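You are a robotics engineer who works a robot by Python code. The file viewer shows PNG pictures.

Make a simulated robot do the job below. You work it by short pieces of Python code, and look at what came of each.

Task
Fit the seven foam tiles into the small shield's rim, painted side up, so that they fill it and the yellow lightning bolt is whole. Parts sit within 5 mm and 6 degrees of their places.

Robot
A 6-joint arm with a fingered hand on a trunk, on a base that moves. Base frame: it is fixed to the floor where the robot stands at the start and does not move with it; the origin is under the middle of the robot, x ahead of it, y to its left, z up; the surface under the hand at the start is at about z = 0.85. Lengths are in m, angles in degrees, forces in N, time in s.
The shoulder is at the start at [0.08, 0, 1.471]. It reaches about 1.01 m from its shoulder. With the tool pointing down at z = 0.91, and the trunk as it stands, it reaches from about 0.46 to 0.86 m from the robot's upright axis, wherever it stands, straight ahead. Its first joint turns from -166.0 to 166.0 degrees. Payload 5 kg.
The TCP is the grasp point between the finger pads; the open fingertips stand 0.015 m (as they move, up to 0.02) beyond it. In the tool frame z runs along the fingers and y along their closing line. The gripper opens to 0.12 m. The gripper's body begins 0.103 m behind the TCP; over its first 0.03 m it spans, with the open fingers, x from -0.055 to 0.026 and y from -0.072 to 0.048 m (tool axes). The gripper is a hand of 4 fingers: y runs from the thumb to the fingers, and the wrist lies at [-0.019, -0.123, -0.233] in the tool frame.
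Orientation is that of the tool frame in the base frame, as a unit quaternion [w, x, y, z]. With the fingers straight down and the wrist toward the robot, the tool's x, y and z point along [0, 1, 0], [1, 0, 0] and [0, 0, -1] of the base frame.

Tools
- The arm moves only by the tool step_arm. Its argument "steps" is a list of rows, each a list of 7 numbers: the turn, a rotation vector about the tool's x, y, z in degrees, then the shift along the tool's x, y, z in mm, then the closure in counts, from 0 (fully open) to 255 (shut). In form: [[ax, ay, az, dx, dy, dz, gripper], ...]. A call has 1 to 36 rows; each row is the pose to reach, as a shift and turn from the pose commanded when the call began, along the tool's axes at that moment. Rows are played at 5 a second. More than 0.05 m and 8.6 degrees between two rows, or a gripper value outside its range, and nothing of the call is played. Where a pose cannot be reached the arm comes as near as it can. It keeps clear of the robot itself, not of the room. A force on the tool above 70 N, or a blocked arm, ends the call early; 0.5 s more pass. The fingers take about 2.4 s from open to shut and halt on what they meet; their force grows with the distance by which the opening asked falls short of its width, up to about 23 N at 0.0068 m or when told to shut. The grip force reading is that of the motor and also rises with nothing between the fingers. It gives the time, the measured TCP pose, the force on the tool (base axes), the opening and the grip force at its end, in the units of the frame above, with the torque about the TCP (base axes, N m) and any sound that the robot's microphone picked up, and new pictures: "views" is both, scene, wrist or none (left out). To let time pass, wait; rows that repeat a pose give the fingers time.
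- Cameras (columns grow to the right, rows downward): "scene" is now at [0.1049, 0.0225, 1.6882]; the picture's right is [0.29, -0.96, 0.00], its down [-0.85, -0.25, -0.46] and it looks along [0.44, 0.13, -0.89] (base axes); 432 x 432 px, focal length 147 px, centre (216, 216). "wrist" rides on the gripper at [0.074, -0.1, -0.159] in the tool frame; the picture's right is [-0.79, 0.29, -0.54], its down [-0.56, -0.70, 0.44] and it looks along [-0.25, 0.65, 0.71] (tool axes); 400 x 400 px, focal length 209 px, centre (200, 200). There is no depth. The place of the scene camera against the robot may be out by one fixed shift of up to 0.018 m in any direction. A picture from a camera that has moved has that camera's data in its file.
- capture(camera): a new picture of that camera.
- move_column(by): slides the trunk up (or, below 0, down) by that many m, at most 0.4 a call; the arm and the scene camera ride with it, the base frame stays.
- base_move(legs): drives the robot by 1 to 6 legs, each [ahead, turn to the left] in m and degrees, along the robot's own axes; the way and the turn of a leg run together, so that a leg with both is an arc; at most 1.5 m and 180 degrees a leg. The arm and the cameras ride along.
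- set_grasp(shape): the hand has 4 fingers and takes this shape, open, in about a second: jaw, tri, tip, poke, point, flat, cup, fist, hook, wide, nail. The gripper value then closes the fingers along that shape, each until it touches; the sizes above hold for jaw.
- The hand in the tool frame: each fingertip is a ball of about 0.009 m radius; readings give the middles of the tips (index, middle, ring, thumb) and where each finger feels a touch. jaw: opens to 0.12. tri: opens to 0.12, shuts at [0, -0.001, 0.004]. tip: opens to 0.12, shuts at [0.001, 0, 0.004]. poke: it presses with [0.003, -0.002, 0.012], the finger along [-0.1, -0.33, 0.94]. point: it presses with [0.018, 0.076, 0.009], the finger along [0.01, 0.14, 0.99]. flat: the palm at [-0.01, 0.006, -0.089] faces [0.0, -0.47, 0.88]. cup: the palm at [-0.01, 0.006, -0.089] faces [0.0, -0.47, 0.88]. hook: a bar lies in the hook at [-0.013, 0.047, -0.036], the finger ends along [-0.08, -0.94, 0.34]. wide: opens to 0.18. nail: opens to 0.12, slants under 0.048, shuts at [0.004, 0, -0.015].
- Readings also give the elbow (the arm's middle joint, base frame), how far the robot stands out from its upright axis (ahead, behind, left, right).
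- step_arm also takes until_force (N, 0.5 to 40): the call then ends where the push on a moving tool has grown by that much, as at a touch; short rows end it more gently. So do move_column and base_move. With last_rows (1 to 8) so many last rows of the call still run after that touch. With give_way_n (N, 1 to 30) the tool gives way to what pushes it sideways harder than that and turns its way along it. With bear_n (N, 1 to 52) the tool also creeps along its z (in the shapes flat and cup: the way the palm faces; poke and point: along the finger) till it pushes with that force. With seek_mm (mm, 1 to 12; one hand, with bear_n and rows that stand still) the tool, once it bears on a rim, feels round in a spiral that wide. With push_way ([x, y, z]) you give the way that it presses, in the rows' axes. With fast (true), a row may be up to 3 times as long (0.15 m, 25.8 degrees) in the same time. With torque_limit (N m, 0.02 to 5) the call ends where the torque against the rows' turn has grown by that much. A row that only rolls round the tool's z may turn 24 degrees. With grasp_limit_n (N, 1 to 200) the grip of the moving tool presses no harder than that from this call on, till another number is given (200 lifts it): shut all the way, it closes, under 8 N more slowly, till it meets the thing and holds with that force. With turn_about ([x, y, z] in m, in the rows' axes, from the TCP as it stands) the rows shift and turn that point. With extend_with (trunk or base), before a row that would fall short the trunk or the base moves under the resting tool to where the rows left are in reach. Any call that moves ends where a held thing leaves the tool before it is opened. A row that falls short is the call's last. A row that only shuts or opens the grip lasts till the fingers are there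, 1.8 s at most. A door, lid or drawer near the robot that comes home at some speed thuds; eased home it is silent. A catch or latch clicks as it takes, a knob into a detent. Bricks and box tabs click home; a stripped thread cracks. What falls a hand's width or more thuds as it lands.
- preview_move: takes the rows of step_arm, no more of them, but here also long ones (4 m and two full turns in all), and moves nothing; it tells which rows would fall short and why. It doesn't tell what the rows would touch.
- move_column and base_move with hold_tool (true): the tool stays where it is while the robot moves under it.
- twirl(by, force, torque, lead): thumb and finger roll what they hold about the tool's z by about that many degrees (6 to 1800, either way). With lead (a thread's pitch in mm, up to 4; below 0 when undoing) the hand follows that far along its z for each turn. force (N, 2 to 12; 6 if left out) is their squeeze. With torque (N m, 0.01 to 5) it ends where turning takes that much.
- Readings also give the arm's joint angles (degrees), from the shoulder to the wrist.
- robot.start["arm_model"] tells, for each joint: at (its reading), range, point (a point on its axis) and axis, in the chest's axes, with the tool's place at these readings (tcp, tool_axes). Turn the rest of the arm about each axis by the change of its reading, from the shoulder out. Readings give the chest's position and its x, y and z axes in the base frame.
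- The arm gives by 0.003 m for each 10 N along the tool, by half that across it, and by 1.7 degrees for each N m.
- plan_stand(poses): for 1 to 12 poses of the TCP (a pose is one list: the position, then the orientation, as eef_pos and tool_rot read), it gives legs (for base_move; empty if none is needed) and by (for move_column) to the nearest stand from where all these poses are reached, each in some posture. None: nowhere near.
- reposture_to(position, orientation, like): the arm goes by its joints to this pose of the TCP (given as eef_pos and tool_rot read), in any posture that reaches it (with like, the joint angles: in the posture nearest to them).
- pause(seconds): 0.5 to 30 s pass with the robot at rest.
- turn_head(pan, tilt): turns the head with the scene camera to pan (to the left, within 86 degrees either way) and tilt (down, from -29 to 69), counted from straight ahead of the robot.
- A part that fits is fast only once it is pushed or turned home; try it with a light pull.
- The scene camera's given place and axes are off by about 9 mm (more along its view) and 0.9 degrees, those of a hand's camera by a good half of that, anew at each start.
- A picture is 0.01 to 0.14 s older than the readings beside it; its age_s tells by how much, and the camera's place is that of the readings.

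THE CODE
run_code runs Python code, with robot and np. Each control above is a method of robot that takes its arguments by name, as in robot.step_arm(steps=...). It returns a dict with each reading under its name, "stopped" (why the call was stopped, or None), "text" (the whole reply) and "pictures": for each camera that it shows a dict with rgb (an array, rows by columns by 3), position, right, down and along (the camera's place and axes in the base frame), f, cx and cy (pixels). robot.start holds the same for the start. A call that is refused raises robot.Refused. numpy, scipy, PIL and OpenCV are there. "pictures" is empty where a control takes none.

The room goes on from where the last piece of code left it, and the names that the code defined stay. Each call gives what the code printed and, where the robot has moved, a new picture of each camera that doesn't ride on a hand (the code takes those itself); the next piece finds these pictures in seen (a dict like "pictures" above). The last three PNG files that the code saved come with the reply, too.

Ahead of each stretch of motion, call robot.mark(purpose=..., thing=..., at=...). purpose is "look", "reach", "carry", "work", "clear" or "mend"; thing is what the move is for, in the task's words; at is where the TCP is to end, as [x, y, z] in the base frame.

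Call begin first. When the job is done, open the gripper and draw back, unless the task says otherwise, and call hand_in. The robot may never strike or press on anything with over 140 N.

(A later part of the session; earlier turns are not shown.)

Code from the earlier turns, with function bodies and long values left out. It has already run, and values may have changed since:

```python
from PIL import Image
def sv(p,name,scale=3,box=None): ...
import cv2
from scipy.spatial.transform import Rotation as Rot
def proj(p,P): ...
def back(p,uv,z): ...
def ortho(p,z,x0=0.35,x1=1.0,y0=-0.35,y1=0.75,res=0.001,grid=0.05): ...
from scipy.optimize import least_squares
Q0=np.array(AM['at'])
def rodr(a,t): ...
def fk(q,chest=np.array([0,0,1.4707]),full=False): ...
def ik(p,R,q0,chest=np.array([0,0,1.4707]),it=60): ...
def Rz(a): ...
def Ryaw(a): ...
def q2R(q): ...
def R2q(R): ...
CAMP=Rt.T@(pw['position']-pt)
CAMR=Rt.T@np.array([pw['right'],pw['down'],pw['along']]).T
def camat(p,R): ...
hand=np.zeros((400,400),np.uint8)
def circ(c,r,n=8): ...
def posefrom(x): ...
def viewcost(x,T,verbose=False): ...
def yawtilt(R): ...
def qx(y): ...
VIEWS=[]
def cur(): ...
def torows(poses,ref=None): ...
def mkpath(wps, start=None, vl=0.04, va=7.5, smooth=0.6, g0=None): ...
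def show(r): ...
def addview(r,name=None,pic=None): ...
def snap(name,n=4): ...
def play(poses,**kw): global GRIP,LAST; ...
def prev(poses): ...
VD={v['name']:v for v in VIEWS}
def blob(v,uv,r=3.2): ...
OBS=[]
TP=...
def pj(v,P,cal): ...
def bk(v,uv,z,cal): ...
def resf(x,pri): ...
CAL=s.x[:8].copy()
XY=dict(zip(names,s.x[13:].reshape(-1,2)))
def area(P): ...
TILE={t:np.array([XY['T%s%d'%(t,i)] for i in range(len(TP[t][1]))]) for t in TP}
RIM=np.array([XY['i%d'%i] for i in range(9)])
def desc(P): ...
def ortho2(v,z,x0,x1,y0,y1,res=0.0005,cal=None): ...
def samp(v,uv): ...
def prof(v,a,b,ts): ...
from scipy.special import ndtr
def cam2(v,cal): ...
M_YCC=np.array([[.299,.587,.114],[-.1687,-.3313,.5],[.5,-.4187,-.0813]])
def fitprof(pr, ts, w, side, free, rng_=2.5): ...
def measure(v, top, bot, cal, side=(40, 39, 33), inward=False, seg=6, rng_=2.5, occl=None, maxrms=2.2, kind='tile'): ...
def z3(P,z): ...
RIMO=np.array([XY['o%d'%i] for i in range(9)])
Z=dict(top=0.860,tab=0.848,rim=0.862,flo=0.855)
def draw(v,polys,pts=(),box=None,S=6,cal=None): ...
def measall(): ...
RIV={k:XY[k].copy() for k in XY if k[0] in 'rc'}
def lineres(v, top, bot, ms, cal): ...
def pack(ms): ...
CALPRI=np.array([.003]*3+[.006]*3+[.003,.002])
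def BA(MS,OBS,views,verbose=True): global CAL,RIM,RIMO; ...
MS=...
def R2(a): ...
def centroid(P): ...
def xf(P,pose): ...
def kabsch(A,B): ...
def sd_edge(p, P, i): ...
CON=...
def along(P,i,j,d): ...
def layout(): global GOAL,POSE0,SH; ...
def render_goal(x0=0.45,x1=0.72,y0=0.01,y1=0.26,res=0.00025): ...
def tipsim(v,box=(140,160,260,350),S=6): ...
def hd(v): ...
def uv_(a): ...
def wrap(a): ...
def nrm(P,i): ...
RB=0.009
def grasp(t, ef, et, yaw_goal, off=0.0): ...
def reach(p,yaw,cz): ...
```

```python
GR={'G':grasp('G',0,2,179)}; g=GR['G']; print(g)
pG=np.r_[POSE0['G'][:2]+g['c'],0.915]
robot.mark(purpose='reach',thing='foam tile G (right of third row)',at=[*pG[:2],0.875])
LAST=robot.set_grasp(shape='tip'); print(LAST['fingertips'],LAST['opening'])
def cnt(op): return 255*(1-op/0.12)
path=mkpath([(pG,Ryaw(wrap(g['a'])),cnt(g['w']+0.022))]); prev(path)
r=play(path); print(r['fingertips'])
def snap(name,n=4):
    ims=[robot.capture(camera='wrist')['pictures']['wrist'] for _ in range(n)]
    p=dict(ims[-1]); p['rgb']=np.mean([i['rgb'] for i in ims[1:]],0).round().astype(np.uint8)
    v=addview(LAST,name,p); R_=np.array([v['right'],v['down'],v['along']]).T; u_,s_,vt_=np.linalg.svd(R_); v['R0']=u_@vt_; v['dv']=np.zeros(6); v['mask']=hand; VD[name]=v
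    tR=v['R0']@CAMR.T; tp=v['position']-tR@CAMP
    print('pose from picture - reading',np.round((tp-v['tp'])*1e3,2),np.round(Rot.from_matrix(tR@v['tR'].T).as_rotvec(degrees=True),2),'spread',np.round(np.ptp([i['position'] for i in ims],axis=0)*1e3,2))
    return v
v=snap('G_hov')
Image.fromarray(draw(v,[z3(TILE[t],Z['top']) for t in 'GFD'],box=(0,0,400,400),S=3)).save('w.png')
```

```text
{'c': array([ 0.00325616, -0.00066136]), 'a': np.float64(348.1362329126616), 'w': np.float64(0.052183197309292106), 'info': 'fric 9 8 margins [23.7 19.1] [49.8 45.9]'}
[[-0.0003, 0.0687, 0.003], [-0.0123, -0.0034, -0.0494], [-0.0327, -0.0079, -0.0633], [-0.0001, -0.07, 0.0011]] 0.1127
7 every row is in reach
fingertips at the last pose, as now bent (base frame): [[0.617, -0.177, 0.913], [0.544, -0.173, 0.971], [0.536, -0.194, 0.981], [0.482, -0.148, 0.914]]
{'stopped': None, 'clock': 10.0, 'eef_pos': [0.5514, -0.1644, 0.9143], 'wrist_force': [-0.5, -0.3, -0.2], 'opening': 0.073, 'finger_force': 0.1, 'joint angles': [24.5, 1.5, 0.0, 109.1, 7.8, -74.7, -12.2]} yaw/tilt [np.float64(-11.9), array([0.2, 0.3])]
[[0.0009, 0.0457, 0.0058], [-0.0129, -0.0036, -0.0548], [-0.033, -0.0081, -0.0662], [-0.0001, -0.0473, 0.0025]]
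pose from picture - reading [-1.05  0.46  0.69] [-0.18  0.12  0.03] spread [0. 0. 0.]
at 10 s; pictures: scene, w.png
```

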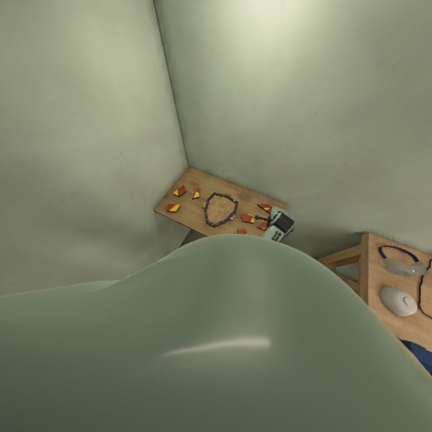

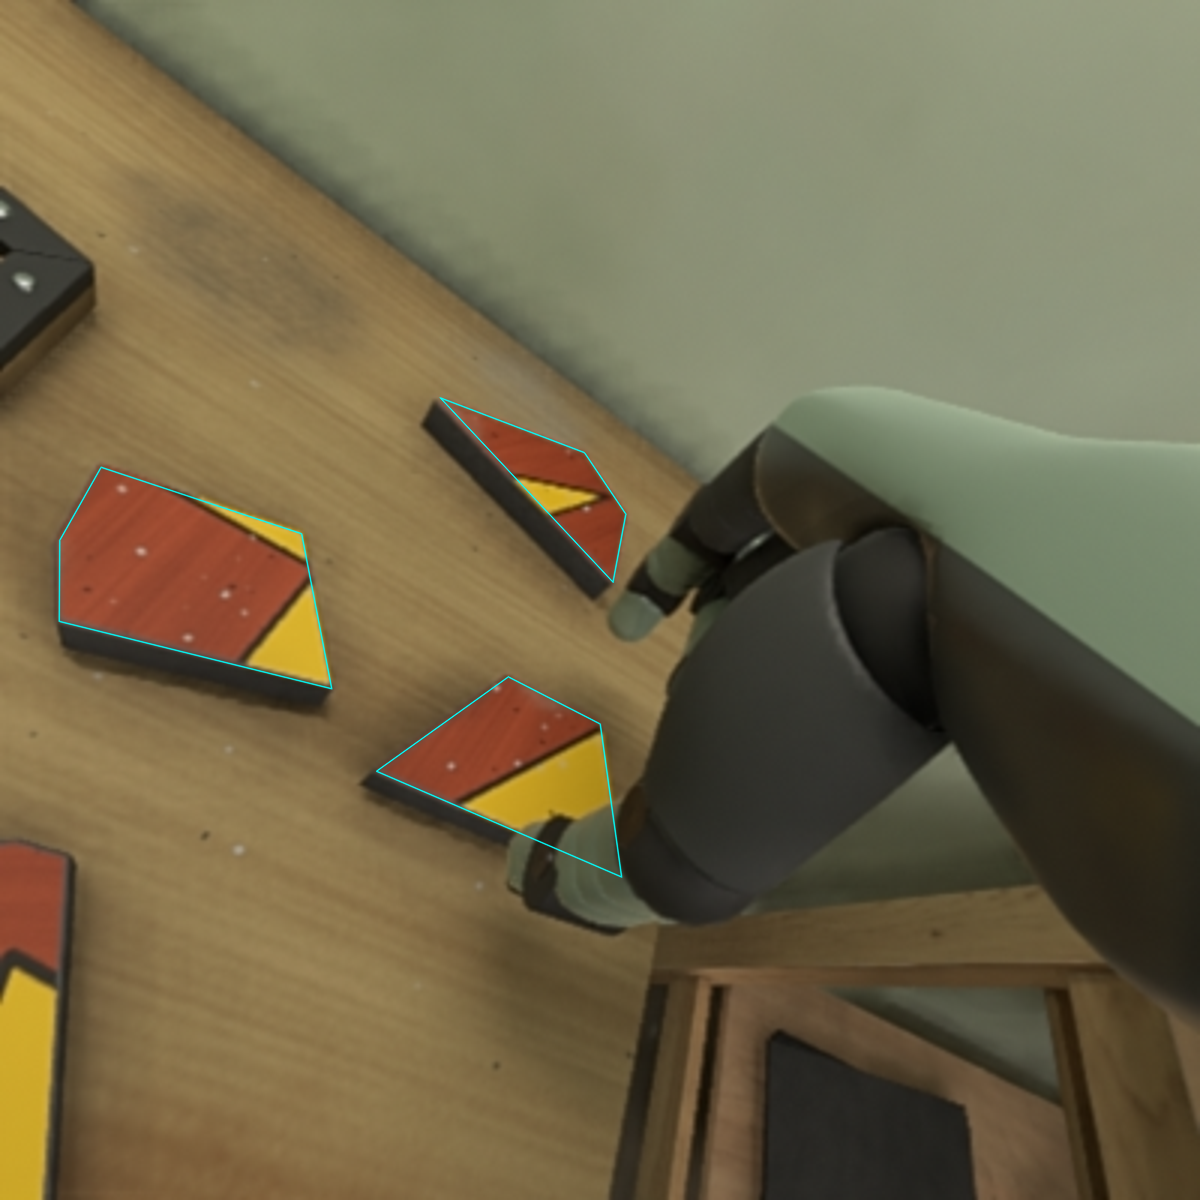

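```python
def mkmask(pts3):
    m=np.zeros((400,400),np.uint8); cv2.fillPoly(m,[(np.array(pts3)/3).round().astype(np.int32)],1); return m
HM73=mkmask([(1200,440),(860,380),(770,420),(690,485),(640,560),(607,615),(625,645),(690,610),(660,700),(615,795),(560,812),(510,835),(503,885),(560,925),(620,938),(720,928),(945,740),(1080,930),(1200,1025)])
v['mask']=HM73
def measview(v,tiles,rim=True):
    MS=[]
    for t in tiles:
        for m in measure(v,z3(TILE[t],Z['top']),z3(TILE[t],Z['tab']),CAL,maxrms=5,seg=8): MS.append((v['name'],t,*m))
    if rim:
        for m in measure(v,z3(RIM,Z['rim']),z3(RIM,Z['flo']),CAL,side=(22,20,12),inward=True,kind='rim',maxrms=3,seg=8): MS.append((v['name'],'in',*m))
        for m in measure(v,z3(RIMO,Z['rim']),z3(RIMO,Z['rim']),CAL,side=(30,29,22),kind='rim',maxrms=2,seg=8):
            c,_=cam2(v,CAL)
            if sd_edge(c[:2],RIMO,m[0])<0: MS.append((v['name'],'out',*m))
    return MS
# outer rim edges count only where their side is hidden (the side is two-coloured)
MS=[m for m in MS if not (m[1]=='out' and sd_edge(cam2(VD[m[0]],CAL)[0][:2],RIMO,m[2])>0)]
ms=measview(v,'DEFG',False); MS+=ms
OBS+=[('G_hov','r4',blob(v,np.array([24,282])/3,4.5),0.5),('G_hov','o2',np.array([95,264])/3,0.5)]
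BV=VIEWS[:5]; BA(MS,OBS,BV); layout()
for t in TILE: print(t,desc(TILE[t]))
Image.fromarray(draw(v,[],[m[2:] for m in ms],box=(0,50,240,400),S=4)).save('w.png')
```

```text
n 908 cost 422.7 cal [-5.1 -0.5  4.1  1.7 -9.6 -5.2  0.7  0.9] sd [1.9 1.3 2.1 1.8 1.5 1.7 2.2 1.2]
{'top': 0.8673, 'tab': 0.856, 'rim': 0.8683, 'flo': 0.8622, 'riv': 0.8695, 'scr': 0.8659} [2.3 2.3 2.3 2.3 2.3 2.3]
[('start', [0.2, -0.3, 0.1, 0.3, 0.8, -1.1]), ('L', [-0.0, 0.2, 0.0, -0.2, 0.3, -1.1]), ('M', [-0.3, 0.2, -0.7, 0.0, -1.3, 0.5]), ('R', [0.2, -0.1, 0.5, -1.2, -1.1, 2.2]), ('G_hov', [-0.1, 0.0, 0.1, 1.2, 0.6, -0.8])]
gaps rim, tile [1.07321096 2.82810282]
[('F1in4', 1.2), ('F1in5', 1.2), ('F2in5', 1.1), ('F2in6', 1.2), ('F3in6', 0.4), ('D3in6', 0.7), ('D4in6', 1.1), ('D4in7', 1.0), ('D0in7', 1.3), ('D2F3', 2.5), ('D3F3', 3.1), ('G0F3', 4.2), ('G1F3', 1.9), ('G0in3', 0.7), ('G3in3', 1.3), ('G1D1', 2.6), ('G2D1', 3.0), ('B3in7', 0.9), ('B0in7', 1.3), ('D0B2', 3.1), ('D1B2', 2.3), ('B1E3', 2.9), ('B2E3', 2.8), ('G2E2', 2.6), ('G3E2', 3.0), ('E2in3', 2.2), ('E1in2', 0.7), ('E0in2', 1.1), ('A0in8', 1.2), ('A1in8', 1.2), ('A1in0', 1.1), ('A2in0', 0.5), ('B0A3', 3.1), ('B1A3', 2.4), ('E4A3', 2.8), ('C0in2', 1.2), ('C1in2', 1.1), ('C0in1', 1.3), ('C4in1', 1.1), ('C1E4', 3.4), ('C2E4', 2.6), ('C2A2', 2.8), ('C3A2', 3.2), ('F0in3', 0.7)]
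F [ 0.6838 -0.1497  0.    ] [   0.5005    0.1481 -148.2297]
D [ 0.5699 -0.0432  0.    ] [ 0.5452  0.1771 -1.43  ]
G [ 0.5467 -0.1649  0.    ] [   0.5553    0.1067 -168.5668]
B [0.4958 0.4317 0.    ] [ 0.6005  0.1842 -7.3559]
E [ 0.4414 -0.0461  0.    ] [   0.6061    0.1005 -110.3052]
A [0.6331 0.4408 0.    ] [  0.651    0.173  120.3689]
C [0.6443 0.3264 0.    ] [   0.6529    0.0986 -106.8069]
A area 3989 len [55.7 64.  48.3 99.7] ang [ 65.4 111.  108.7  74.9]
B area 3583 len [82.3 55.  60.3 49.7] ang [ 89.   67.3 111.7  92. ]
C area 2156 len [13.  65.5 44.7  5.8 80.7] ang [110.5  94.6 104.1 117.5 113.3]
D area 3483 len [58.6 57.5 72.2 23.8 28.6] ang [ 88.8 113.6  64.9 113.2 159.4]
E area 4665 len [41.4 11.8 94.7 54.8 83.7] ang [ 86.3 148.1 125.5  68.  112.1]
F area 3578 len [ 76.9  38.8  45.3 115.2] ang [ 40.6 126.  128.2  65.1]
G area 3548 len [43.4 57.4 94.8 57.7] ang [122.  111.2  66.   60.8]
at 10 s; pictures: w.png
```

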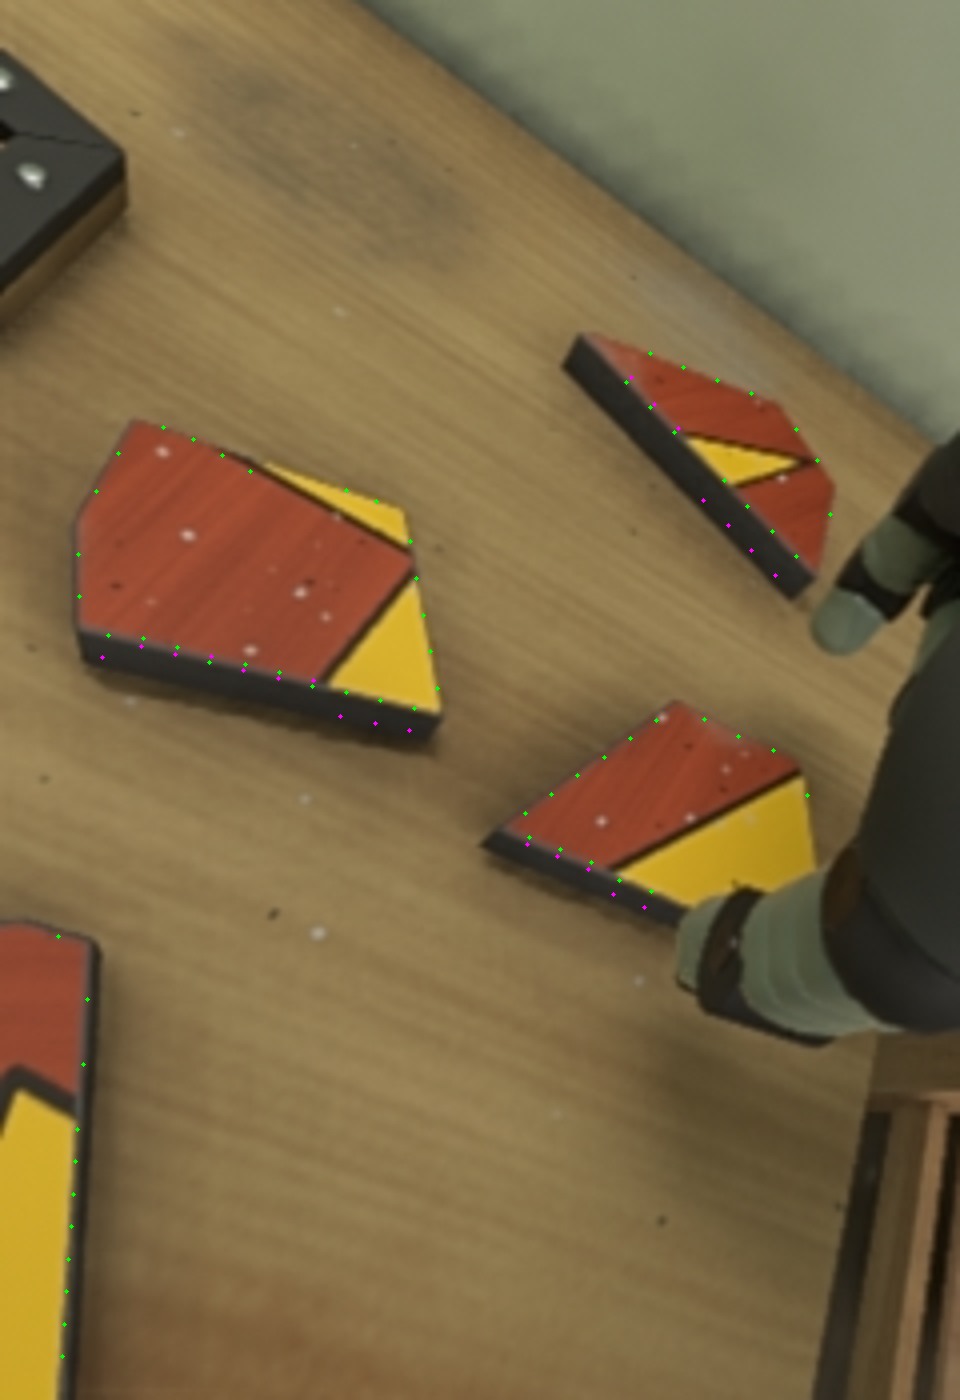

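```python
v=snap('G_hov2',13); VIEWS.pop(); v['mask']=HM73; VD['G_hov']['rgb']=v['rgb']; v=VD['G_hov']
def big(v,box,S,fn,gam=0.6):
    im=np.array(Image.fromarray(v['rgb']).crop(box).resize(((box[2]-box[0])*S,(box[3]-box[1])*S),Image.LANCZOS))/255.
    Image.fromarray((im**gam*255).astype(np.uint8)).save(fn)
big(v,(10,145,120,245),12,'a.png'); big(v,(0,270,40,400),11,'b.png')
def prof3(v,P,Q,s0,s1,ts):
    a,b=pj(v,P+(Q-P)*s0,CAL),pj(v,P+(Q-P)*s1,CAL); return prof(v,a*3,b*3,ts)
ts=np.arange(-4,13,0.5)
for t,e,s0,s1 in (('D',2,.38,.9),('D',2,.06,.25),('E',2,.03,.2),('E',2,.33,.55),('D',4,.2,.8),('D',3,.2,.8),('D',1,.4,.8),('G',3,.2,.7)):
    T=z3(TILE[t],Z['top']); pr=prof3(v,T[e],T[(e+1)%len(T)],s0,s1,ts)@M_YCC.T
    m=T[e]+(T[(e+1)%len(T)]-T[e])*(s0+s1)/2; n=np.r_[nrm(TILE[t],e),0]; d=pj(v,T[(e+1)%len(T)],CAL)-pj(v,T[e],CAL); d/=np.linalg.norm(d); ni=np.array([d[1],-d[0]])
    print(t,e,'px/mm out %.2f down %.2f'%((pj(v,m+n*1e-3,CAL)-pj(v,m,CAL))@ni,(pj(v,m-[0,0,1e-3],CAL)-pj(v,m,CAL))@ni)); print(pr.T.round().astype(int))
```

```text
pose from picture - reading [-1.05  0.46  0.69] [-0.18  0.12  0.03] spread [0. 0. 0.]
D 2 px/mm out 1.10 down 0.44
[[ 96  95  94  93  92  92  92  91  88  83  74  64  54  48  45  44  43  43  42  42  41  40  39  39  39  41  44  47  49  51  53  55  58  64]
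 [-24 -24 -23 -23 -22 -21 -18 -16 -13 -10  -7  -5  -4  -3  -3  -3  -3  -3  -3  -3  -3  -3  -3  -3  -4  -5  -7  -8  -9 -10 -11 -12 -13 -14]
 [ 38  38  38  37  36  34  30  25  20  14   9   6   4   2   2   2   2   2   2   2   2   2   2   2   3   3   4   5   6   6   7   8   8   9]]
D 2 px/mm out 1.02 down 0.41
[[171 171 172 173 173 167 148 120  91  66  49  42  40  40  40  40  39  38  38  37  36  36  35  35  36  37  39  42  45  50  58  69  80  88]
 [-71 -70 -69 -66 -60 -53 -43 -33 -23 -15  -9  -6  -4  -3  -3  -3  -3  -3  -3  -3  -3  -3  -4  -5  -6  -7  -8  -9 -10 -12 -13 -14 -16 -17]
 [ 30  30  29  28  26  24  20  16  11   8   5   3   2   2   2   2   1   1   2   2   2   2   3   3   4   5   6   6   7   8   9   9  10  11]]
E 2 px/mm out 1.84 down 0.12
[[ 91  91  91  92  92  91  88  81  72  62  52  45  44  48  57  68  76  80  82  82  83  84  85  87  89  91  93  95  97  98  99 100 101 102]
 [-24 -23 -22 -21 -19 -16 -13 -10  -8  -6  -5  -5  -6  -8 -10 -12 -13 -15 -16 -16 -17 -17 -17 -17 -18 -18 -19 -19 -19 -20 -20 -20 -20 -20]
 [ 39  38  37  34  30  26  20  15  10   6   4   4   4   5   6   7   9  10  10  11  11  11  11  11  12  12  12  12  13  13  13  13  13  13]]
E 2 px/mm out 2.00 down 0.13
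[[166 166 167 168 166 160 143 118  95  76  62  52  44  41  43  50  59  67  71  73  73  74  75  76  77  79  80  82  84  86  88  90  91  92]
 [-69 -69 -67 -64 -58 -51 -42 -32 -23 -16 -10  -7  -6  -6  -7  -9 -10 -12 -13 -14 -15 -15 -15 -16 -16 -16 -17 -17 -17 -18 -18 -18 -18 -19]
 [ 29  29  28  27  25  22  19  15  11   8   5   4   3   4   4   6   7   8   9   9  10  10  10  10  11  11  11  11  11  12  12  12  12  13]]
D 4 px/mm out 1.39 down -0.37
[[ 93  93  92  91  91  90  90  89  87  86  89  97 104 107 108 108 108 108 108 108 109 109 109 109 109 109 110 110 110 110 110 110 110 110]
 [-26 -26 -26 -25 -24 -23 -21 -20 -18 -17 -17 -17 -18 -20 -21 -21 -22 -22 -22 -22 -22 -22 -22 -22 -22 -22 -22 -23 -22 -22 -22 -22 -22 -22]
 [ 42  42  42  41  40  38  34  30  26  21  18  15  14  14  14  14  14  14  14  14  14  14  14  14  14  14  14  14  14  14  14  14  14  14]]
D 3 px/mm out 1.59 down -0.10
[[ 96  96  96  97  97  98  98  95  89  84  78  80  87  91  93  94  94  95  95  96  97  98  99 100 100 101 101 102 103 103 104 105 105 106]
 [-25 -25 -25 -24 -23 -21 -19 -17 -14 -13 -12 -13 -14 -15 -17 -18 -19 -19 -19 -19 -20 -20 -20 -20 -20 -20 -21 -21 -21 -21 -21 -21 -22 -22]
 [ 40  40  39  38  37  34  30  25  20  16  13  11  11  11  12  12  12  13  13  13  13  13  13  13  14  14  14  14  14  14  14  14  14  14]]
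D 1 px/mm out 1.06 down -0.29
[[170 172 173 175 176 175 170 156 133 115 106 105 106 108 109 109 110 111 112 112 113 114 115 115 116 117 117 118 119 120 121 122 122 123]
 [-70 -70 -70 -69 -67 -63 -57 -50 -42 -35 -29 -25 -23 -22 -22 -22 -22 -22 -23 -23 -23 -23 -23 -23 -24 -24 -24 -24 -24 -25 -25 -25 -25 -25]
 [ 29  29  29  29  28  27  25  23  20  18  16  15  15  14  14  14  14  14  14  14  14  14  15  15  15  15  15  15  15  15  15  15  15  15]]
G 3 px/mm out 0.97 down -0.03
[[ 86  86  86  85  85  86  86  84  81  77  76  78  80  82  82  83  84  84  85  86  87  88  88  89  90  90  91  91  92  93  95  96  97  98]
 [-25 -25 -24 -24 -23 -21 -19 -17 -15 -14 -14 -14 -15 -16 -16 -17 -17 -18 -18 -18 -18 -18 -19 -19 -19 -19 -19 -19 -20 -20 -20 -20 -20 -21]
 [ 40  39  39  38  37  34  31  26  22  17  14  12  11  11  11  12  12  12  12  12  12  12  13  13  13  13  13  13  13  13  13  13  14  14]]
at 10 s; pictures: a.png, b.png
```

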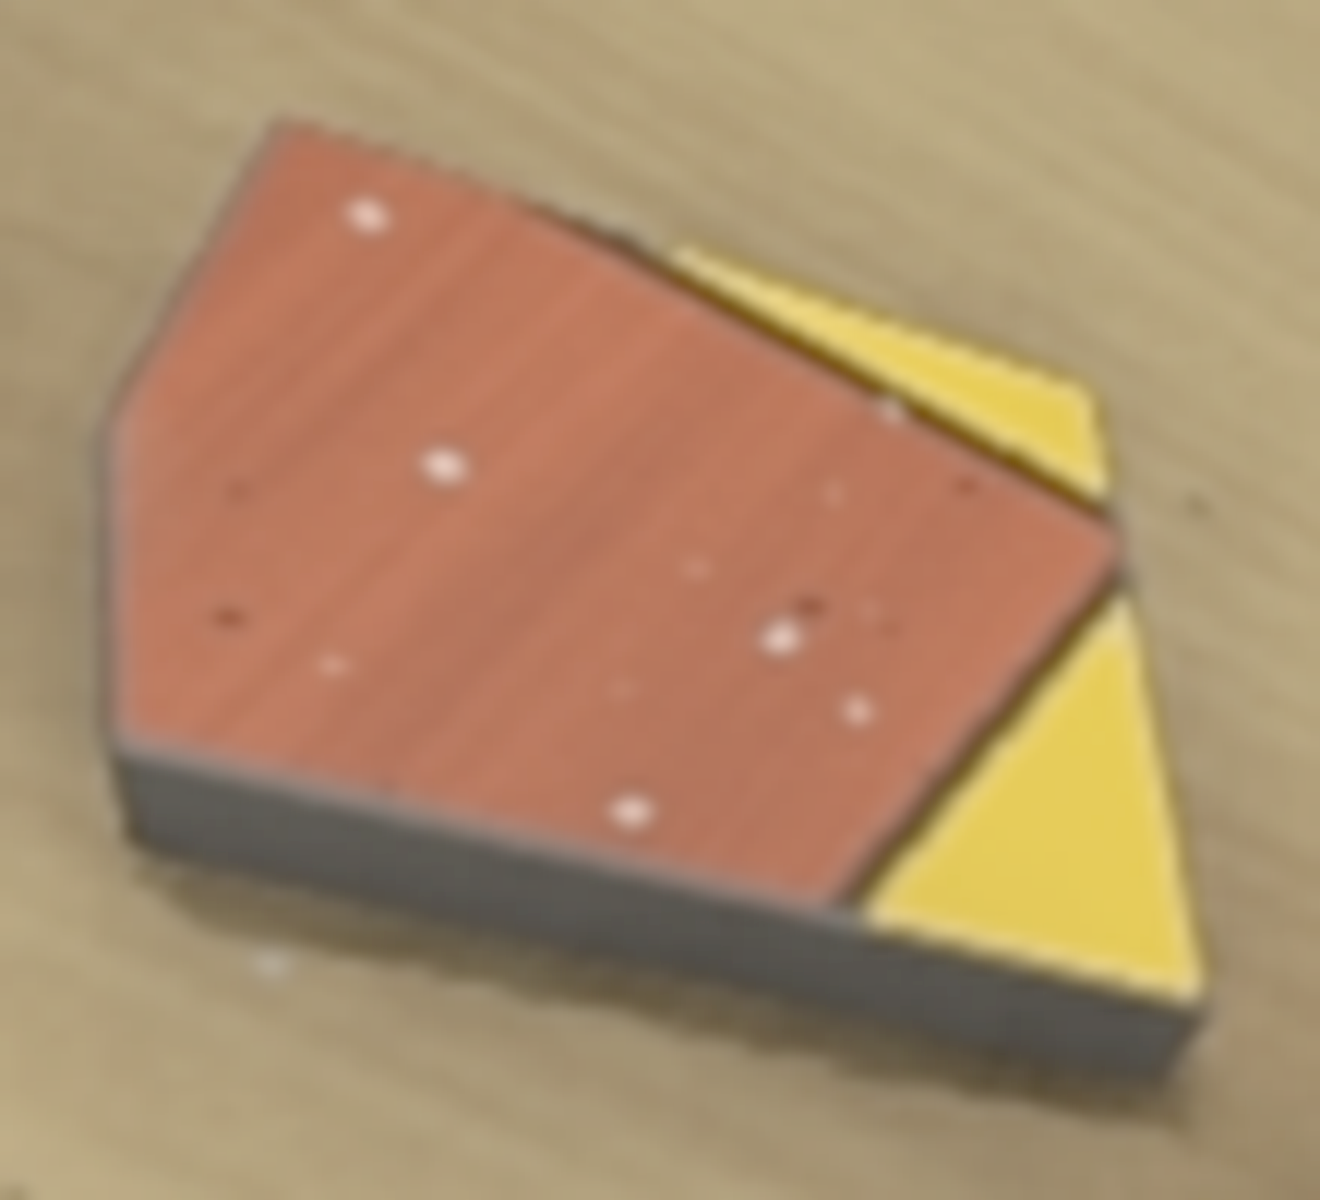

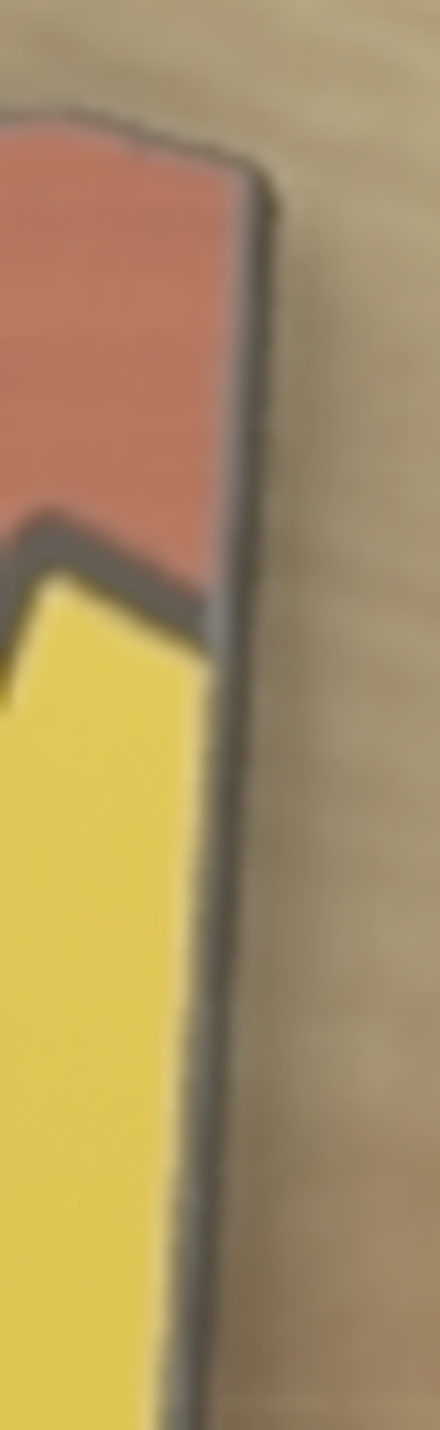

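```python
def zones(ts,edges,sig):
    c=[np.ones_like(ts)]+[ndtr((ts-e)/sig) for e in edges]+[np.zeros_like(ts)]
    return np.stack([c[i]-c[i+1] for i in range(len(c)-1)],1)
def fit4(pr,ts,tp,te,tb,gray,side,sig,sw=0.5):
    res=[]; cols=[]
    for k,wt in zip(range(3),(1,1.3,1.3)):
        Zs=zones(ts,[tp,te,tb],sig[k]); y=pr[:,k]-Zs[:,1]*gray[k]-Zs[:,2]*side[k]
        A=np.c_[Zs[:,0],Zs[:,3],Zs[:,3]*(ts-tb),Zs[:,2]]; Rg=np.diag([1e-3,1e-3,0.7,sw])
        x=np.linalg.solve(A.T@A+Rg@Rg,A.T@y); res.append(wt*np.r_[A@x-y,Rg@x]); cols.append(x[:2])
    return np.concatenate(res),np.array(cols)
cases=[('G_hov','D',2,.38,.9),('G_hov','D',2,.06,.25),('G_hov','E',2,.03,.2),('G_hov','E',2,.33,.55),('G_hov','G',2,.7,.92),('G_hov','F',3,.6,.92),('G_hov','F',3,.08,.3),('R','E',2,.04,.2),('R','E',2,.35,.9),('R','F',3,.6,.9),('L','B',0,.2,.55),('L','B',0,.72,.92),('L','A',1,.15,.8),('M','E',0,.3,.8),('L','E',4,.1,.35),('start','F',3,.6,.9),('R','D',1,.45,.85)]
PR=[]
for vn,t,e,s0,s1 in cases:
    v=VD[vn]; T=z3(TILE[t],Z['top']); P,Q=T[e],T[(e+1)%len(T)]; m=P+(Q-P)*(s0+s1)/2; n=np.r_[nrm(TILE[t],e),0]; d=pj(v,Q,CAL)-pj(v,P,CAL); d/=np.linalg.norm(d); ni=np.array([d[1],-d[0]])
    ko,kd=(pj(v,m+n*1e-3,CAL)-pj(v,m,CAL))@ni,(pj(v,m-[0,0,1e-2],CAL)-pj(v,m,CAL))@ni/10
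    ts=np.arange(-4.5,kd*18+4,0.5); PR.append((prof3(v,P,Q,s0,s1,ts)@M_YCC.T,ts,ko,kd))
def rf(x):
    s_,gy,sy,sc=x[:4]
    return np.concatenate([fit4(pr,ts,x[4+2*i]-s_*ko,x[4+2*i],x[4+2*i]+x[5+2*i]*kd,(gy,-2,1),(39,-3,2),(sy,sc,sc))[0] for i,(pr,ts,ko,kd) in enumerate(PR)])
s=least_squares(rf,np.r_[0.8,75,0.8,1.3,np.ravel([[0.5,17]]*len(PR))]); print(s.x[:4],np.sqrt(np.mean(s.fun**2)))
for c,p,x in zip(cases,PR,s.x[4:].reshape(-1,2)): print(c,'ko %.2f kd %.2f'%p[2:],'edge px %.2f thick %.1f'%tuple(x))
big(VD['G_hov'],(0,55,45,145),12,'a.png'); big(VD['G_hov'],(135,125,220,205),12,'b.png')
```

```text
[ 0.9733019  90.18669645  0.71671315  1.37906992] 1.279343389310194
('G_hov', 'D', 2, 0.38, 0.9) ko 1.10 kd 0.42 edge px 1.20 thick 12.6
('G_hov', 'D', 2, 0.06, 0.25) ko 1.02 kd 0.39 edge px 0.38 thick 17.7
('G_hov', 'E', 2, 0.03, 0.2) ko 1.84 kd 0.12 edge px 0.47 thick 22.6
('G_hov', 'E', 2, 0.33, 0.55) ko 2.00 kd 0.12 edge px 1.18 thick 19.4
('G_hov', 'G', 2, 0.7, 0.92) ko 1.05 kd 0.34 edge px 1.23 thick 11.4
('G_hov', 'F', 3, 0.6, 0.92) ko 0.51 kd 0.51 edge px 1.61 thick 18.0
('G_hov', 'F', 3, 0.08, 0.3) ko 0.51 kd 0.50 edge px 0.50 thick 18.0
('R', 'E', 2, 0.04, 0.2) ko 0.96 kd 0.36 edge px 0.14 thick 18.2
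('R', 'E', 2, 0.35, 0.9) ko 0.95 kd 0.35 edge px 0.35 thick 18.1
('R', 'F', 3, 0.6, 0.9) ko 0.69 kd 0.22 edge px 2.16 thick 16.5
('L', 'B', 0, 0.2, 0.55) ko 0.86 kd 0.19 edge px 1.01 thick 20.1
('L', 'B', 0, 0.72, 0.92) ko 0.83 kd 0.18 edge px 0.84 thick 18.1
('L', 'A', 1, 0.15, 0.8) ko 0.81 kd 0.18 edge px 0.05 thick 17.0
('M', 'E', 0, 0.3, 0.8) ko 0.73 kd 0.34 edge px 0.01 thick 18.7
('L', 'E', 4, 0.1, 0.35) ko 0.49 kd 0.39 edge px -0.21 thick 16.1
('start', 'F', 3, 0.6, 0.9) ko 0.36 kd 0.22 edge px 1.08 thick 15.9
('R', 'D', 1, 0.45, 0.85) ko 0.84 kd 0.14 edge px 0.54 thick 16.1
at 10 s; pictures: a.png, b.png
```

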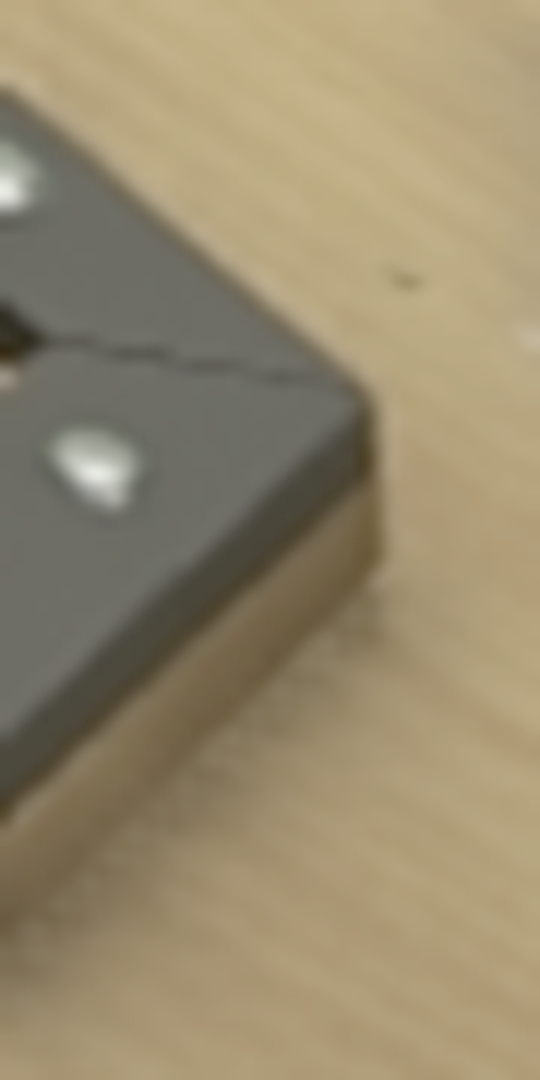

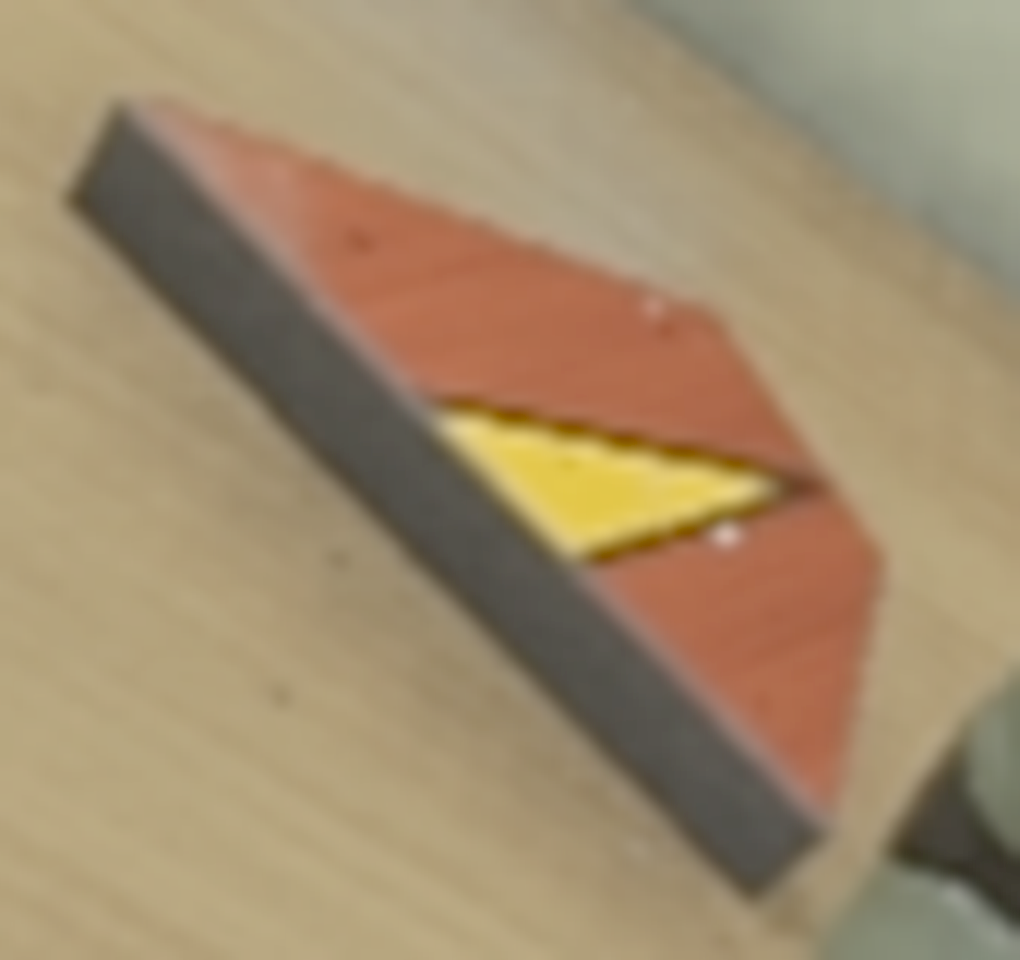

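```python
cases2=[c for i,c in enumerate(cases) if i not in (0,4)]+[('G_hov','D',4,.2,.8),('G_hov','D',3,.2,.8),('G_hov','D',1,.4,.8),('G_hov','G',3,.2,.7),('G_hov','D',0,.65,.9),('G_hov','D',0,.08,.3),('G_hov','F',0,.2,.7),('R','E',3,.1,.9),('R','E',4,.08,.4),('R','E',4,.58,.92),('R','G',2,.1,.6)]
PR=[]
for vn,t,e,s0,s1 in cases2:
    v=VD[vn]; T=z3(TILE[t],Z['top']); P,Q=T[e],T[(e+1)%len(T)]; m=P+(Q-P)*(s0+s1)/2; n=np.r_[nrm(TILE[t],e),0]; d=pj(v,Q,CAL)-pj(v,P,CAL); d/=np.linalg.norm(d); ni=np.array([d[1],-d[0]])
    ko,kd=(pj(v,m+n*1e-3,CAL)-pj(v,m,CAL))@ni,(pj(v,m-[0,0,1e-2],CAL)-pj(v,m,CAL))@ni/10
    ts=np.arange(-4.5,max(kd,0)*18+5,0.5); PR.append((prof3(v,P,Q,s0,s1,ts)@M_YCC.T,ts,ko,kd))
def rf(x):
    a,b,gy,sy,sc,th=x[:6]; out=[]
    for i,(pr,ts,ko,kd) in enumerate(PR):
        tp=x[6+i]; te=tp+max(0,a*ko+b*kd); tb=max(te,tp+a*ko+th*kd)
        out.append(fit4(pr,ts,tp,te,tb,(gy,-2,1),(39,-3,2),(sy,sc,sc))[0])
    return np.concatenate(out)
s=least_squares(rf,np.r_[0.8,0.5,80,0.75,1.35,18,np.zeros(len(PR))]); print(s.x[:6],np.sqrt(np.mean(s.fun**2)))
print(np.round(s.x[6:],2))
```

```text
[ 0.92109418  0.88334658 80.48616918  0.65024589  1.3219377  17.59461222] 1.8013987042685695
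[-0.61 -1.02 -0.64  1.04 -0.06 -0.79 -0.57  1.41  0.24  0.05 -0.74 -0.77 -0.81  0.54 -0.28  0.17 -0.11  0.09 -0.22  0.41  0.26  0.08 -0.04  0.01 -0.14 -0.06]
at 10 s; pictures: none, as the robot has not moved
```

```python
CH=0.0009; TH=0.018; SG4=(0.68,1.33,1.33)
def offs(P,d):
    n1=np.array([nrm(P,i) for i in range(len(P))]); n0=np.roll(n1,1,0)
    return P+d*(n0+n1)/(1+(n0*n1).sum(1,keepdims=True))
def meas_tile(v,P2,Tm,cal=None,seg=7,rng_=2.5,maxrms=4.0,occl=None,short=False,bottom=True):
    # P2: true outline in its own frame; Tm(p2,depth)->world points, depth below the top
    cal=CAL if cal is None else cal
    out=[]; N=len(P2); pa=offs(P2,-CH); c,R=cam2(v,cal)
    mk=cv2.dilate(v['mask'],np.ones((3,3),np.uint8))
    if occl is not None: mk=mk|occl
    top=Tm(pa,0)
    if ((top-c)@R[:,2]).min()<0.03: return out
    for i in range(N):
        j=(i+1)%N; a,b=pj(v,top[i],cal),pj(v,top[j],cal); L=np.linalg.norm(b-a)
        if L<8: continue
        d=(b-a)/L; n=np.array([d[1],-d[0]]); mg=min(3.0,L*0.3); ns=max(1,int((L-2*mg)/seg)); ed=np.linspace(mg,L-mg,ns+1)
        lines=[pj(v,Tm(P2[[i,j]],dp),cal) for dp in (CH,TH-0.0004)]
        for k in range(ns):
            m=a+d*(ed[k]+ed[k+1])/2; ws=[]
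            for a2,b2 in lines:
                d2=(b2-a2)/np.linalg.norm(b2-a2); n2=np.array([d2[1],-d2[0]]); ws.append(((a2-m)@n2)/(n@n2))
            we=max(0,ws[0]); wb=max(we,ws[1]); s2=(m+wb*n-a2)@d2; okb=4<s2<np.linalg.norm(b2-a2)-4
            wide=wb-we>4.5
            ts=np.arange(-4,(min(wb-1.5,we+4) if (wide or (short and wb-we>2.5)) else wb+(2 if short else 4))+.01,0.5)
            ss=np.linspace(ed[k],ed[k+1],7); uv=a+ss[:,None,None]*d+ts[None,:,None]*n
            if uv.min()<1 or uv.max()>399 or mk[uv[...,1].astype(int),uv[...,0].astype(int)].any(): continue
            pr=samp(v,uv).mean(0)@M_YCC.T
            F=lambda t: fit4(pr,ts,t,t+we,t+(wb if not wide else 40),(80,-2,1),(39,-3,2),SG4)
            g=np.arange(-rng_,rng_+.01,0.5); cs=np.array([np.sum(F(t)[0]**2) for t in g]); q=int(np.argmin(cs))
            if q in (0,len(g)-1): continue
            g=g[q]+np.array([-.25,0,.25]); cs=np.array([np.sum(F(t)[0]**2) for t in g]); t0=g[1]+np.clip(0.125*(cs[0]-cs[2])/max(cs[0]-2*cs[1]+cs[2],1e-9),-.4,.4)
            r,col=F(t0); rms=np.sqrt(np.mean(r**2))
            if np.hypot(col[1,0],col[2,0])<34 or rms>maxrms: continue
            out.append((i,0,m+t0*n,0.15+0.06*rms))
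            if wide and okb and bottom:
                ts2=np.arange(wb-3,wb+4.1,0.5); uv=a+ss[:,None,None]*d+ts2[None,:,None]*n
                if uv.min()<1 or uv.max()>399 or mk[uv[...,1].astype(int),uv[...,0].astype(int)].any(): continue
                pr2=samp(v,uv).mean(0)@M_YCC.T; g=wb+np.arange(-2,2.01,0.2)
                fs=[fit4(pr2,ts2,-50,-49,t,(80,-2,1),(39,-3,2),SG4) for t in g]; q=int(np.argmin([np.sum(f[0]**2) for f in fs]))
                if 0<q<len(g)-1 and fs[q][1][0,1]>58: out.append((i,1,m+g[q]*n,0.4))
    return out
def flat(z): return lambda p,dp: z3(p,z-dp)
# TILE now holds true outlines
for t in TILE: TILE[t]=offs(TILE[t],0.0005)
Z['tab']=Z['top']-TH
import inspect
def BA(MS,OBS,views,verbose=True):
    global CAL,RIM,RIMO
    zk=list(Z); tk=list(TILE); rk=list(RIV); pk=list(PLACED)
    x0=np.r_[CAL,[Z[k] for k in zk],np.concatenate([TILE[t].ravel() for t in tk]),RIM.ravel(),RIMO.ravel(),np.ravel([RIV[k] for k in rk]),np.ravel([v['dv'] for v in views]),np.ravel([PLACED[k]*[1,1,.001] for k in pk])]
    G={}
    for m in MS: G.setdefault((m[0],m[1]),[]).append(m[2:])
    G={k:pack(g) for k,g in G.items()}; OV={}
    for o in OBS:
        if o[1][0]!='w': OV.setdefault(o[0],[]).append(o)
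    def unp(x):
        i=8; z=dict(zip(zk,x[i:i+len(zk)])); i+=len(zk); T={}
        for t in tk: n=TILE[t].size; T[t]=x[i:i+n].reshape(-1,2); i+=n
        T['in']=x[i:i+18].reshape(-1,2); T['out']=x[i+18:i+36].reshape(-1,2); i+=36
        rv=dict(zip(rk,x[i:i+2*len(rk)].reshape(-1,2))); i+=2*len(rk)
        for v in views: v['dv']=x[i:i+6].copy(); i+=6
        pl={k:x[i+3*j:i+3*j+3]*[1,1,1000] for j,k in enumerate(pk)}
        return x[:8],z,T,rv,pl
    def f(x):
        cal,z,T,rv,pl=unp(x); r=[]; PA={t:offs(T[t],-CH) for t in tk}
        for (vn,o),ms in G.items():
            if o=='in': a,b=z3(T[o],z['rim']),z3(T[o],z['flo'])
            elif o=='out': a=b=z3(T[o],z['rim'])
            elif o in tk: a,b=z3(PA[o],z['top']),z3(T[o],z['tab']+0.0004)
            else:
                t=o[0]; c=centroid(T[t]); zb=z['tab'] if o[1]=='t' else z['flo']
                a,b=z3(xf(PA[t]-c,pl[o]),zb+z['top']-z['tab']),z3(xf(T[t]-c,pl[o]),zb+0.0004)
            r.append(lineres(VD[vn],a,b,ms,cal)/1.5)
        for vn,os_ in OV.items():
            P=[np.r_[rv[k],z['riv' if k[0]=='r' else 'scr']] if k[0] in 'rc' else np.r_[PA[k[1]][int(k[2])],z['top']] if k[0]=='T' else np.r_[T['in' if k[0]=='i' else 'out'][int(k[1])],z['rim']] for _,k,_,_ in os_]
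            r.append(((pj(VD[vn],np.array(P),cal)-np.array([o[2] for o in os_]))/np.array([o[3]*(1 if o[1][0] in 'rc' else 2) for o in os_])[:,None]).ravel())
        r=np.concatenate(r); r=np.sign(r)*np.sqrt(2*4*(np.sqrt(1+r*r/4)-1))
        return np.r_[r,cal/CALPRI,np.ravel([v['dv']/np.array([.0005]*3+[.0015]*3) for v in views]),[(z[k]-a)/b for k,a,b in ZPRI],(z['top']-z['tab']-TH)/0.0002]
    s=least_squares(f,x0,x_scale=0.01,max_nfev=10)
    CAL,z,T,rv,pl=unp(s.x); CAL=CAL.copy(); Z.update(z); RIM=T.pop('in').copy(); RIMO=T.pop('out').copy(); TILE.update({k:a.copy() for k,a in T.items()}); RIV.update(rv); PLACED.update(pl)
    sd=np.sqrt(np.diag(np.linalg.inv(s.jac.T@s.jac+1e-6*np.eye(len(x0)))))
    if verbose:
        print('n',len(s.fun),'cost',round(s.cost,1),'cal',np.round(CAL*1e3,1),'sd',np.round(sd[:8]*1e3,1)); print({k:round(float(a),4) for k,a in Z.items()},np.round(sd[8:14]*1e3,1))
        print([(v['name'],np.round(v['dv']*1e3,1).tolist()) for v in views[-5:]])
PLACED={}; ZPRI=[]
MSR=[m for m in MS if m[1] in ('in','out')]
for it in range(2):
    MST=[(v['name'],t,*m) for v in BV for t in TILE for m in meas_tile(v,TILE[t],flat(Z['top']))]
    BA(MSR+MST,OBS,BV)
layout()
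for t in TILE: print(t,desc(TILE[t]),[sum(1 for m in MST if m[1]==t and m[2]==i and m[3]==0) for i in range(len(TILE[t]))])
print(desc(RIM))
Image.fromarray(draw(VD['G_hov'],[],[m[2:] for m in MST if m[0]=='G_hov'],box=(0,100,240,400),S=4)).save('w.png')
```

```text
n 850 cost 127.1 cal [-5.1 -0.6  4.   0.8 -8.3 -4.9  0.5  0.1] sd [1.9 1.3 2.1 1.7 1.4 1.7 2.1 1.1]
{'top': 0.8686, 'tab': 0.8504, 'rim': 0.8684, 'flo': 0.8622, 'riv': 0.8695, 'scr': 0.866} [2.3 2.3 2.3 2.3 2.3 2.3]
[('start', [0.2, -0.2, 0.2, 0.3, 0.9, -0.4]), ('L', [0.0, 0.1, -0.2, -0.3, -0.0, -0.5]), ('M', [-0.4, 0.0, -0.5, 0.0, -1.4, 0.2]), ('R', [0.1, 0.0, 0.6, -1.0, -0.9, 0.7]), ('G_hov', [0.0, 0.0, -0.1, 1.1, 0.9, -0.3])]
n 854 cost 106.4 cal [-4.9 -0.6  4.1  0.8 -8.1 -4.8  0.5 -0. ] sd [1.9 1.3 2.1 1.7 1.4 1.7 2.1 1.1]
{'top': 0.8687, 'tab': 0.8505, 'rim': 0.8683, 'flo': 0.8621, 'riv': 0.8695, 'scr': 0.8659} [2.3 2.3 2.3 2.3 2.3 2.3]
[('start', [0.2, -0.2, 0.1, 0.3, 0.9, -0.3]), ('L', [0.0, 0.1, -0.2, -0.3, -0.2, -0.5]), ('M', [-0.4, 0.0, -0.5, 0.1, -1.4, 0.1]), ('R', [0.2, 0.0, 0.6, -1.1, -1.0, 0.8]), ('G_hov', [0.1, 0.0, -0.1, 1.1, 1.0, -0.4])]
gaps rim, tile [0.75130674 1.19730414]
[('F1in4', 0.8), ('F1in5', 0.7), ('F2in5', 0.8), ('F2in6', 0.8), ('F3in6', -0.2), ('D3in6', 0.7), ('D4in6', 0.9), ('D4in7', 0.8), ('D0in7', 0.7), ('D2F3', 0.8), ('D3F3', 1.5), ('G0F3', 1.5), ('G1F3', 0.2), ('G0in3', 0.7), ('G3in3', 0.9), ('G1D1', 1.1), ('G2D1', 1.4), ('B3in7', 0.6), ('B0in7', 1.1), ('D0B2', 1.3), ('D1B2', 1.0), ('B1E3', 1.3), ('B2E3', 1.2), ('G2E2', 1.0), ('G3E2', 1.2), ('E2in3', 1.5), ('E1in2', 0.3), ('E0in2', 0.8), ('A0in8', 0.8), ('A1in8', 0.8), ('A1in0', 0.9), ('A2in0', 0.2), ('B0A3', 1.5), ('B1A3', 0.9), ('E4A3', 1.1), ('C0in2', 0.8), ('C1in2', 0.8), ('C0in1', 0.9), ('C4in1', 0.7), ('C1E4', 1.5), ('C2E4',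 1.0), ('C2A2', 1.2), ('C3A2', 1.4), ('F0in3', -2.6)]
F [ 0.6824 -0.1478  0.    ] [   0.5011    0.1464 -148.7512]
D [ 0.5694 -0.0434  0.    ] [ 0.5451  0.1768 -1.2977]
G [ 0.5461 -0.1644  0.    ] [   0.556     0.1064 -169.0548]
B [0.4965 0.4317 0.    ] [ 0.6006  0.1838 -7.2582]
E [ 0.441  -0.0464  0.    ] [   0.6062    0.1005 -110.3093]
A [0.6331 0.4406 0.    ] [  0.6506   0.1726 120.3487]
C [0.6445 0.3263 0.    ] [   0.6525    0.0985 -106.7038]
A area 4108 len [ 56.4  65.3  48.9 101. ] ang [ 65.4 111.1 108.1  75.3] [7, 9, 5, 14]
B area 3768 len [83.8 56.4 61.4 51.6] ang [ 89.   67.5 112.   91.5] [10, 6, 8, 5]
C area 2297 len [14.2 66.9 45.6  6.3 82.1] ang [110.4  94.3 104.3 118.7 112.3] [1, 9, 6, 0, 9]
D area 3663 len [60.1 58.1 72.8 25.1 29.9] ang [ 88.  113.7  66.2 112.8 159.3] [11, 11, 20, 4, 6]
E area 4825 len [42.3 11.2 96.9 56.3 84.6] ang [ 86.6 149.9 123.8  67.7 111.9] [5, 2, 32, 12, 21]
F area 3898 len [ 83.6  39.3  46.2 121.8] ang [ 38.8 126.4 128.6  66.2] [13, 6, 7, 25]
G area 3752 len [44.3 58.6 97.7 60.1] ang [122.2 111.3  66.5  60. ] [7, 9, 18, 11]
area 27498 len [77.9 77.2 59.9 82.5 72.6 40.2 72.8 82.9 59.5] ang [110.6 159.7 110.1 154.1 158.9 127.1 127.3 158.9 153.4]
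at 10 s; pictures: w.png
```

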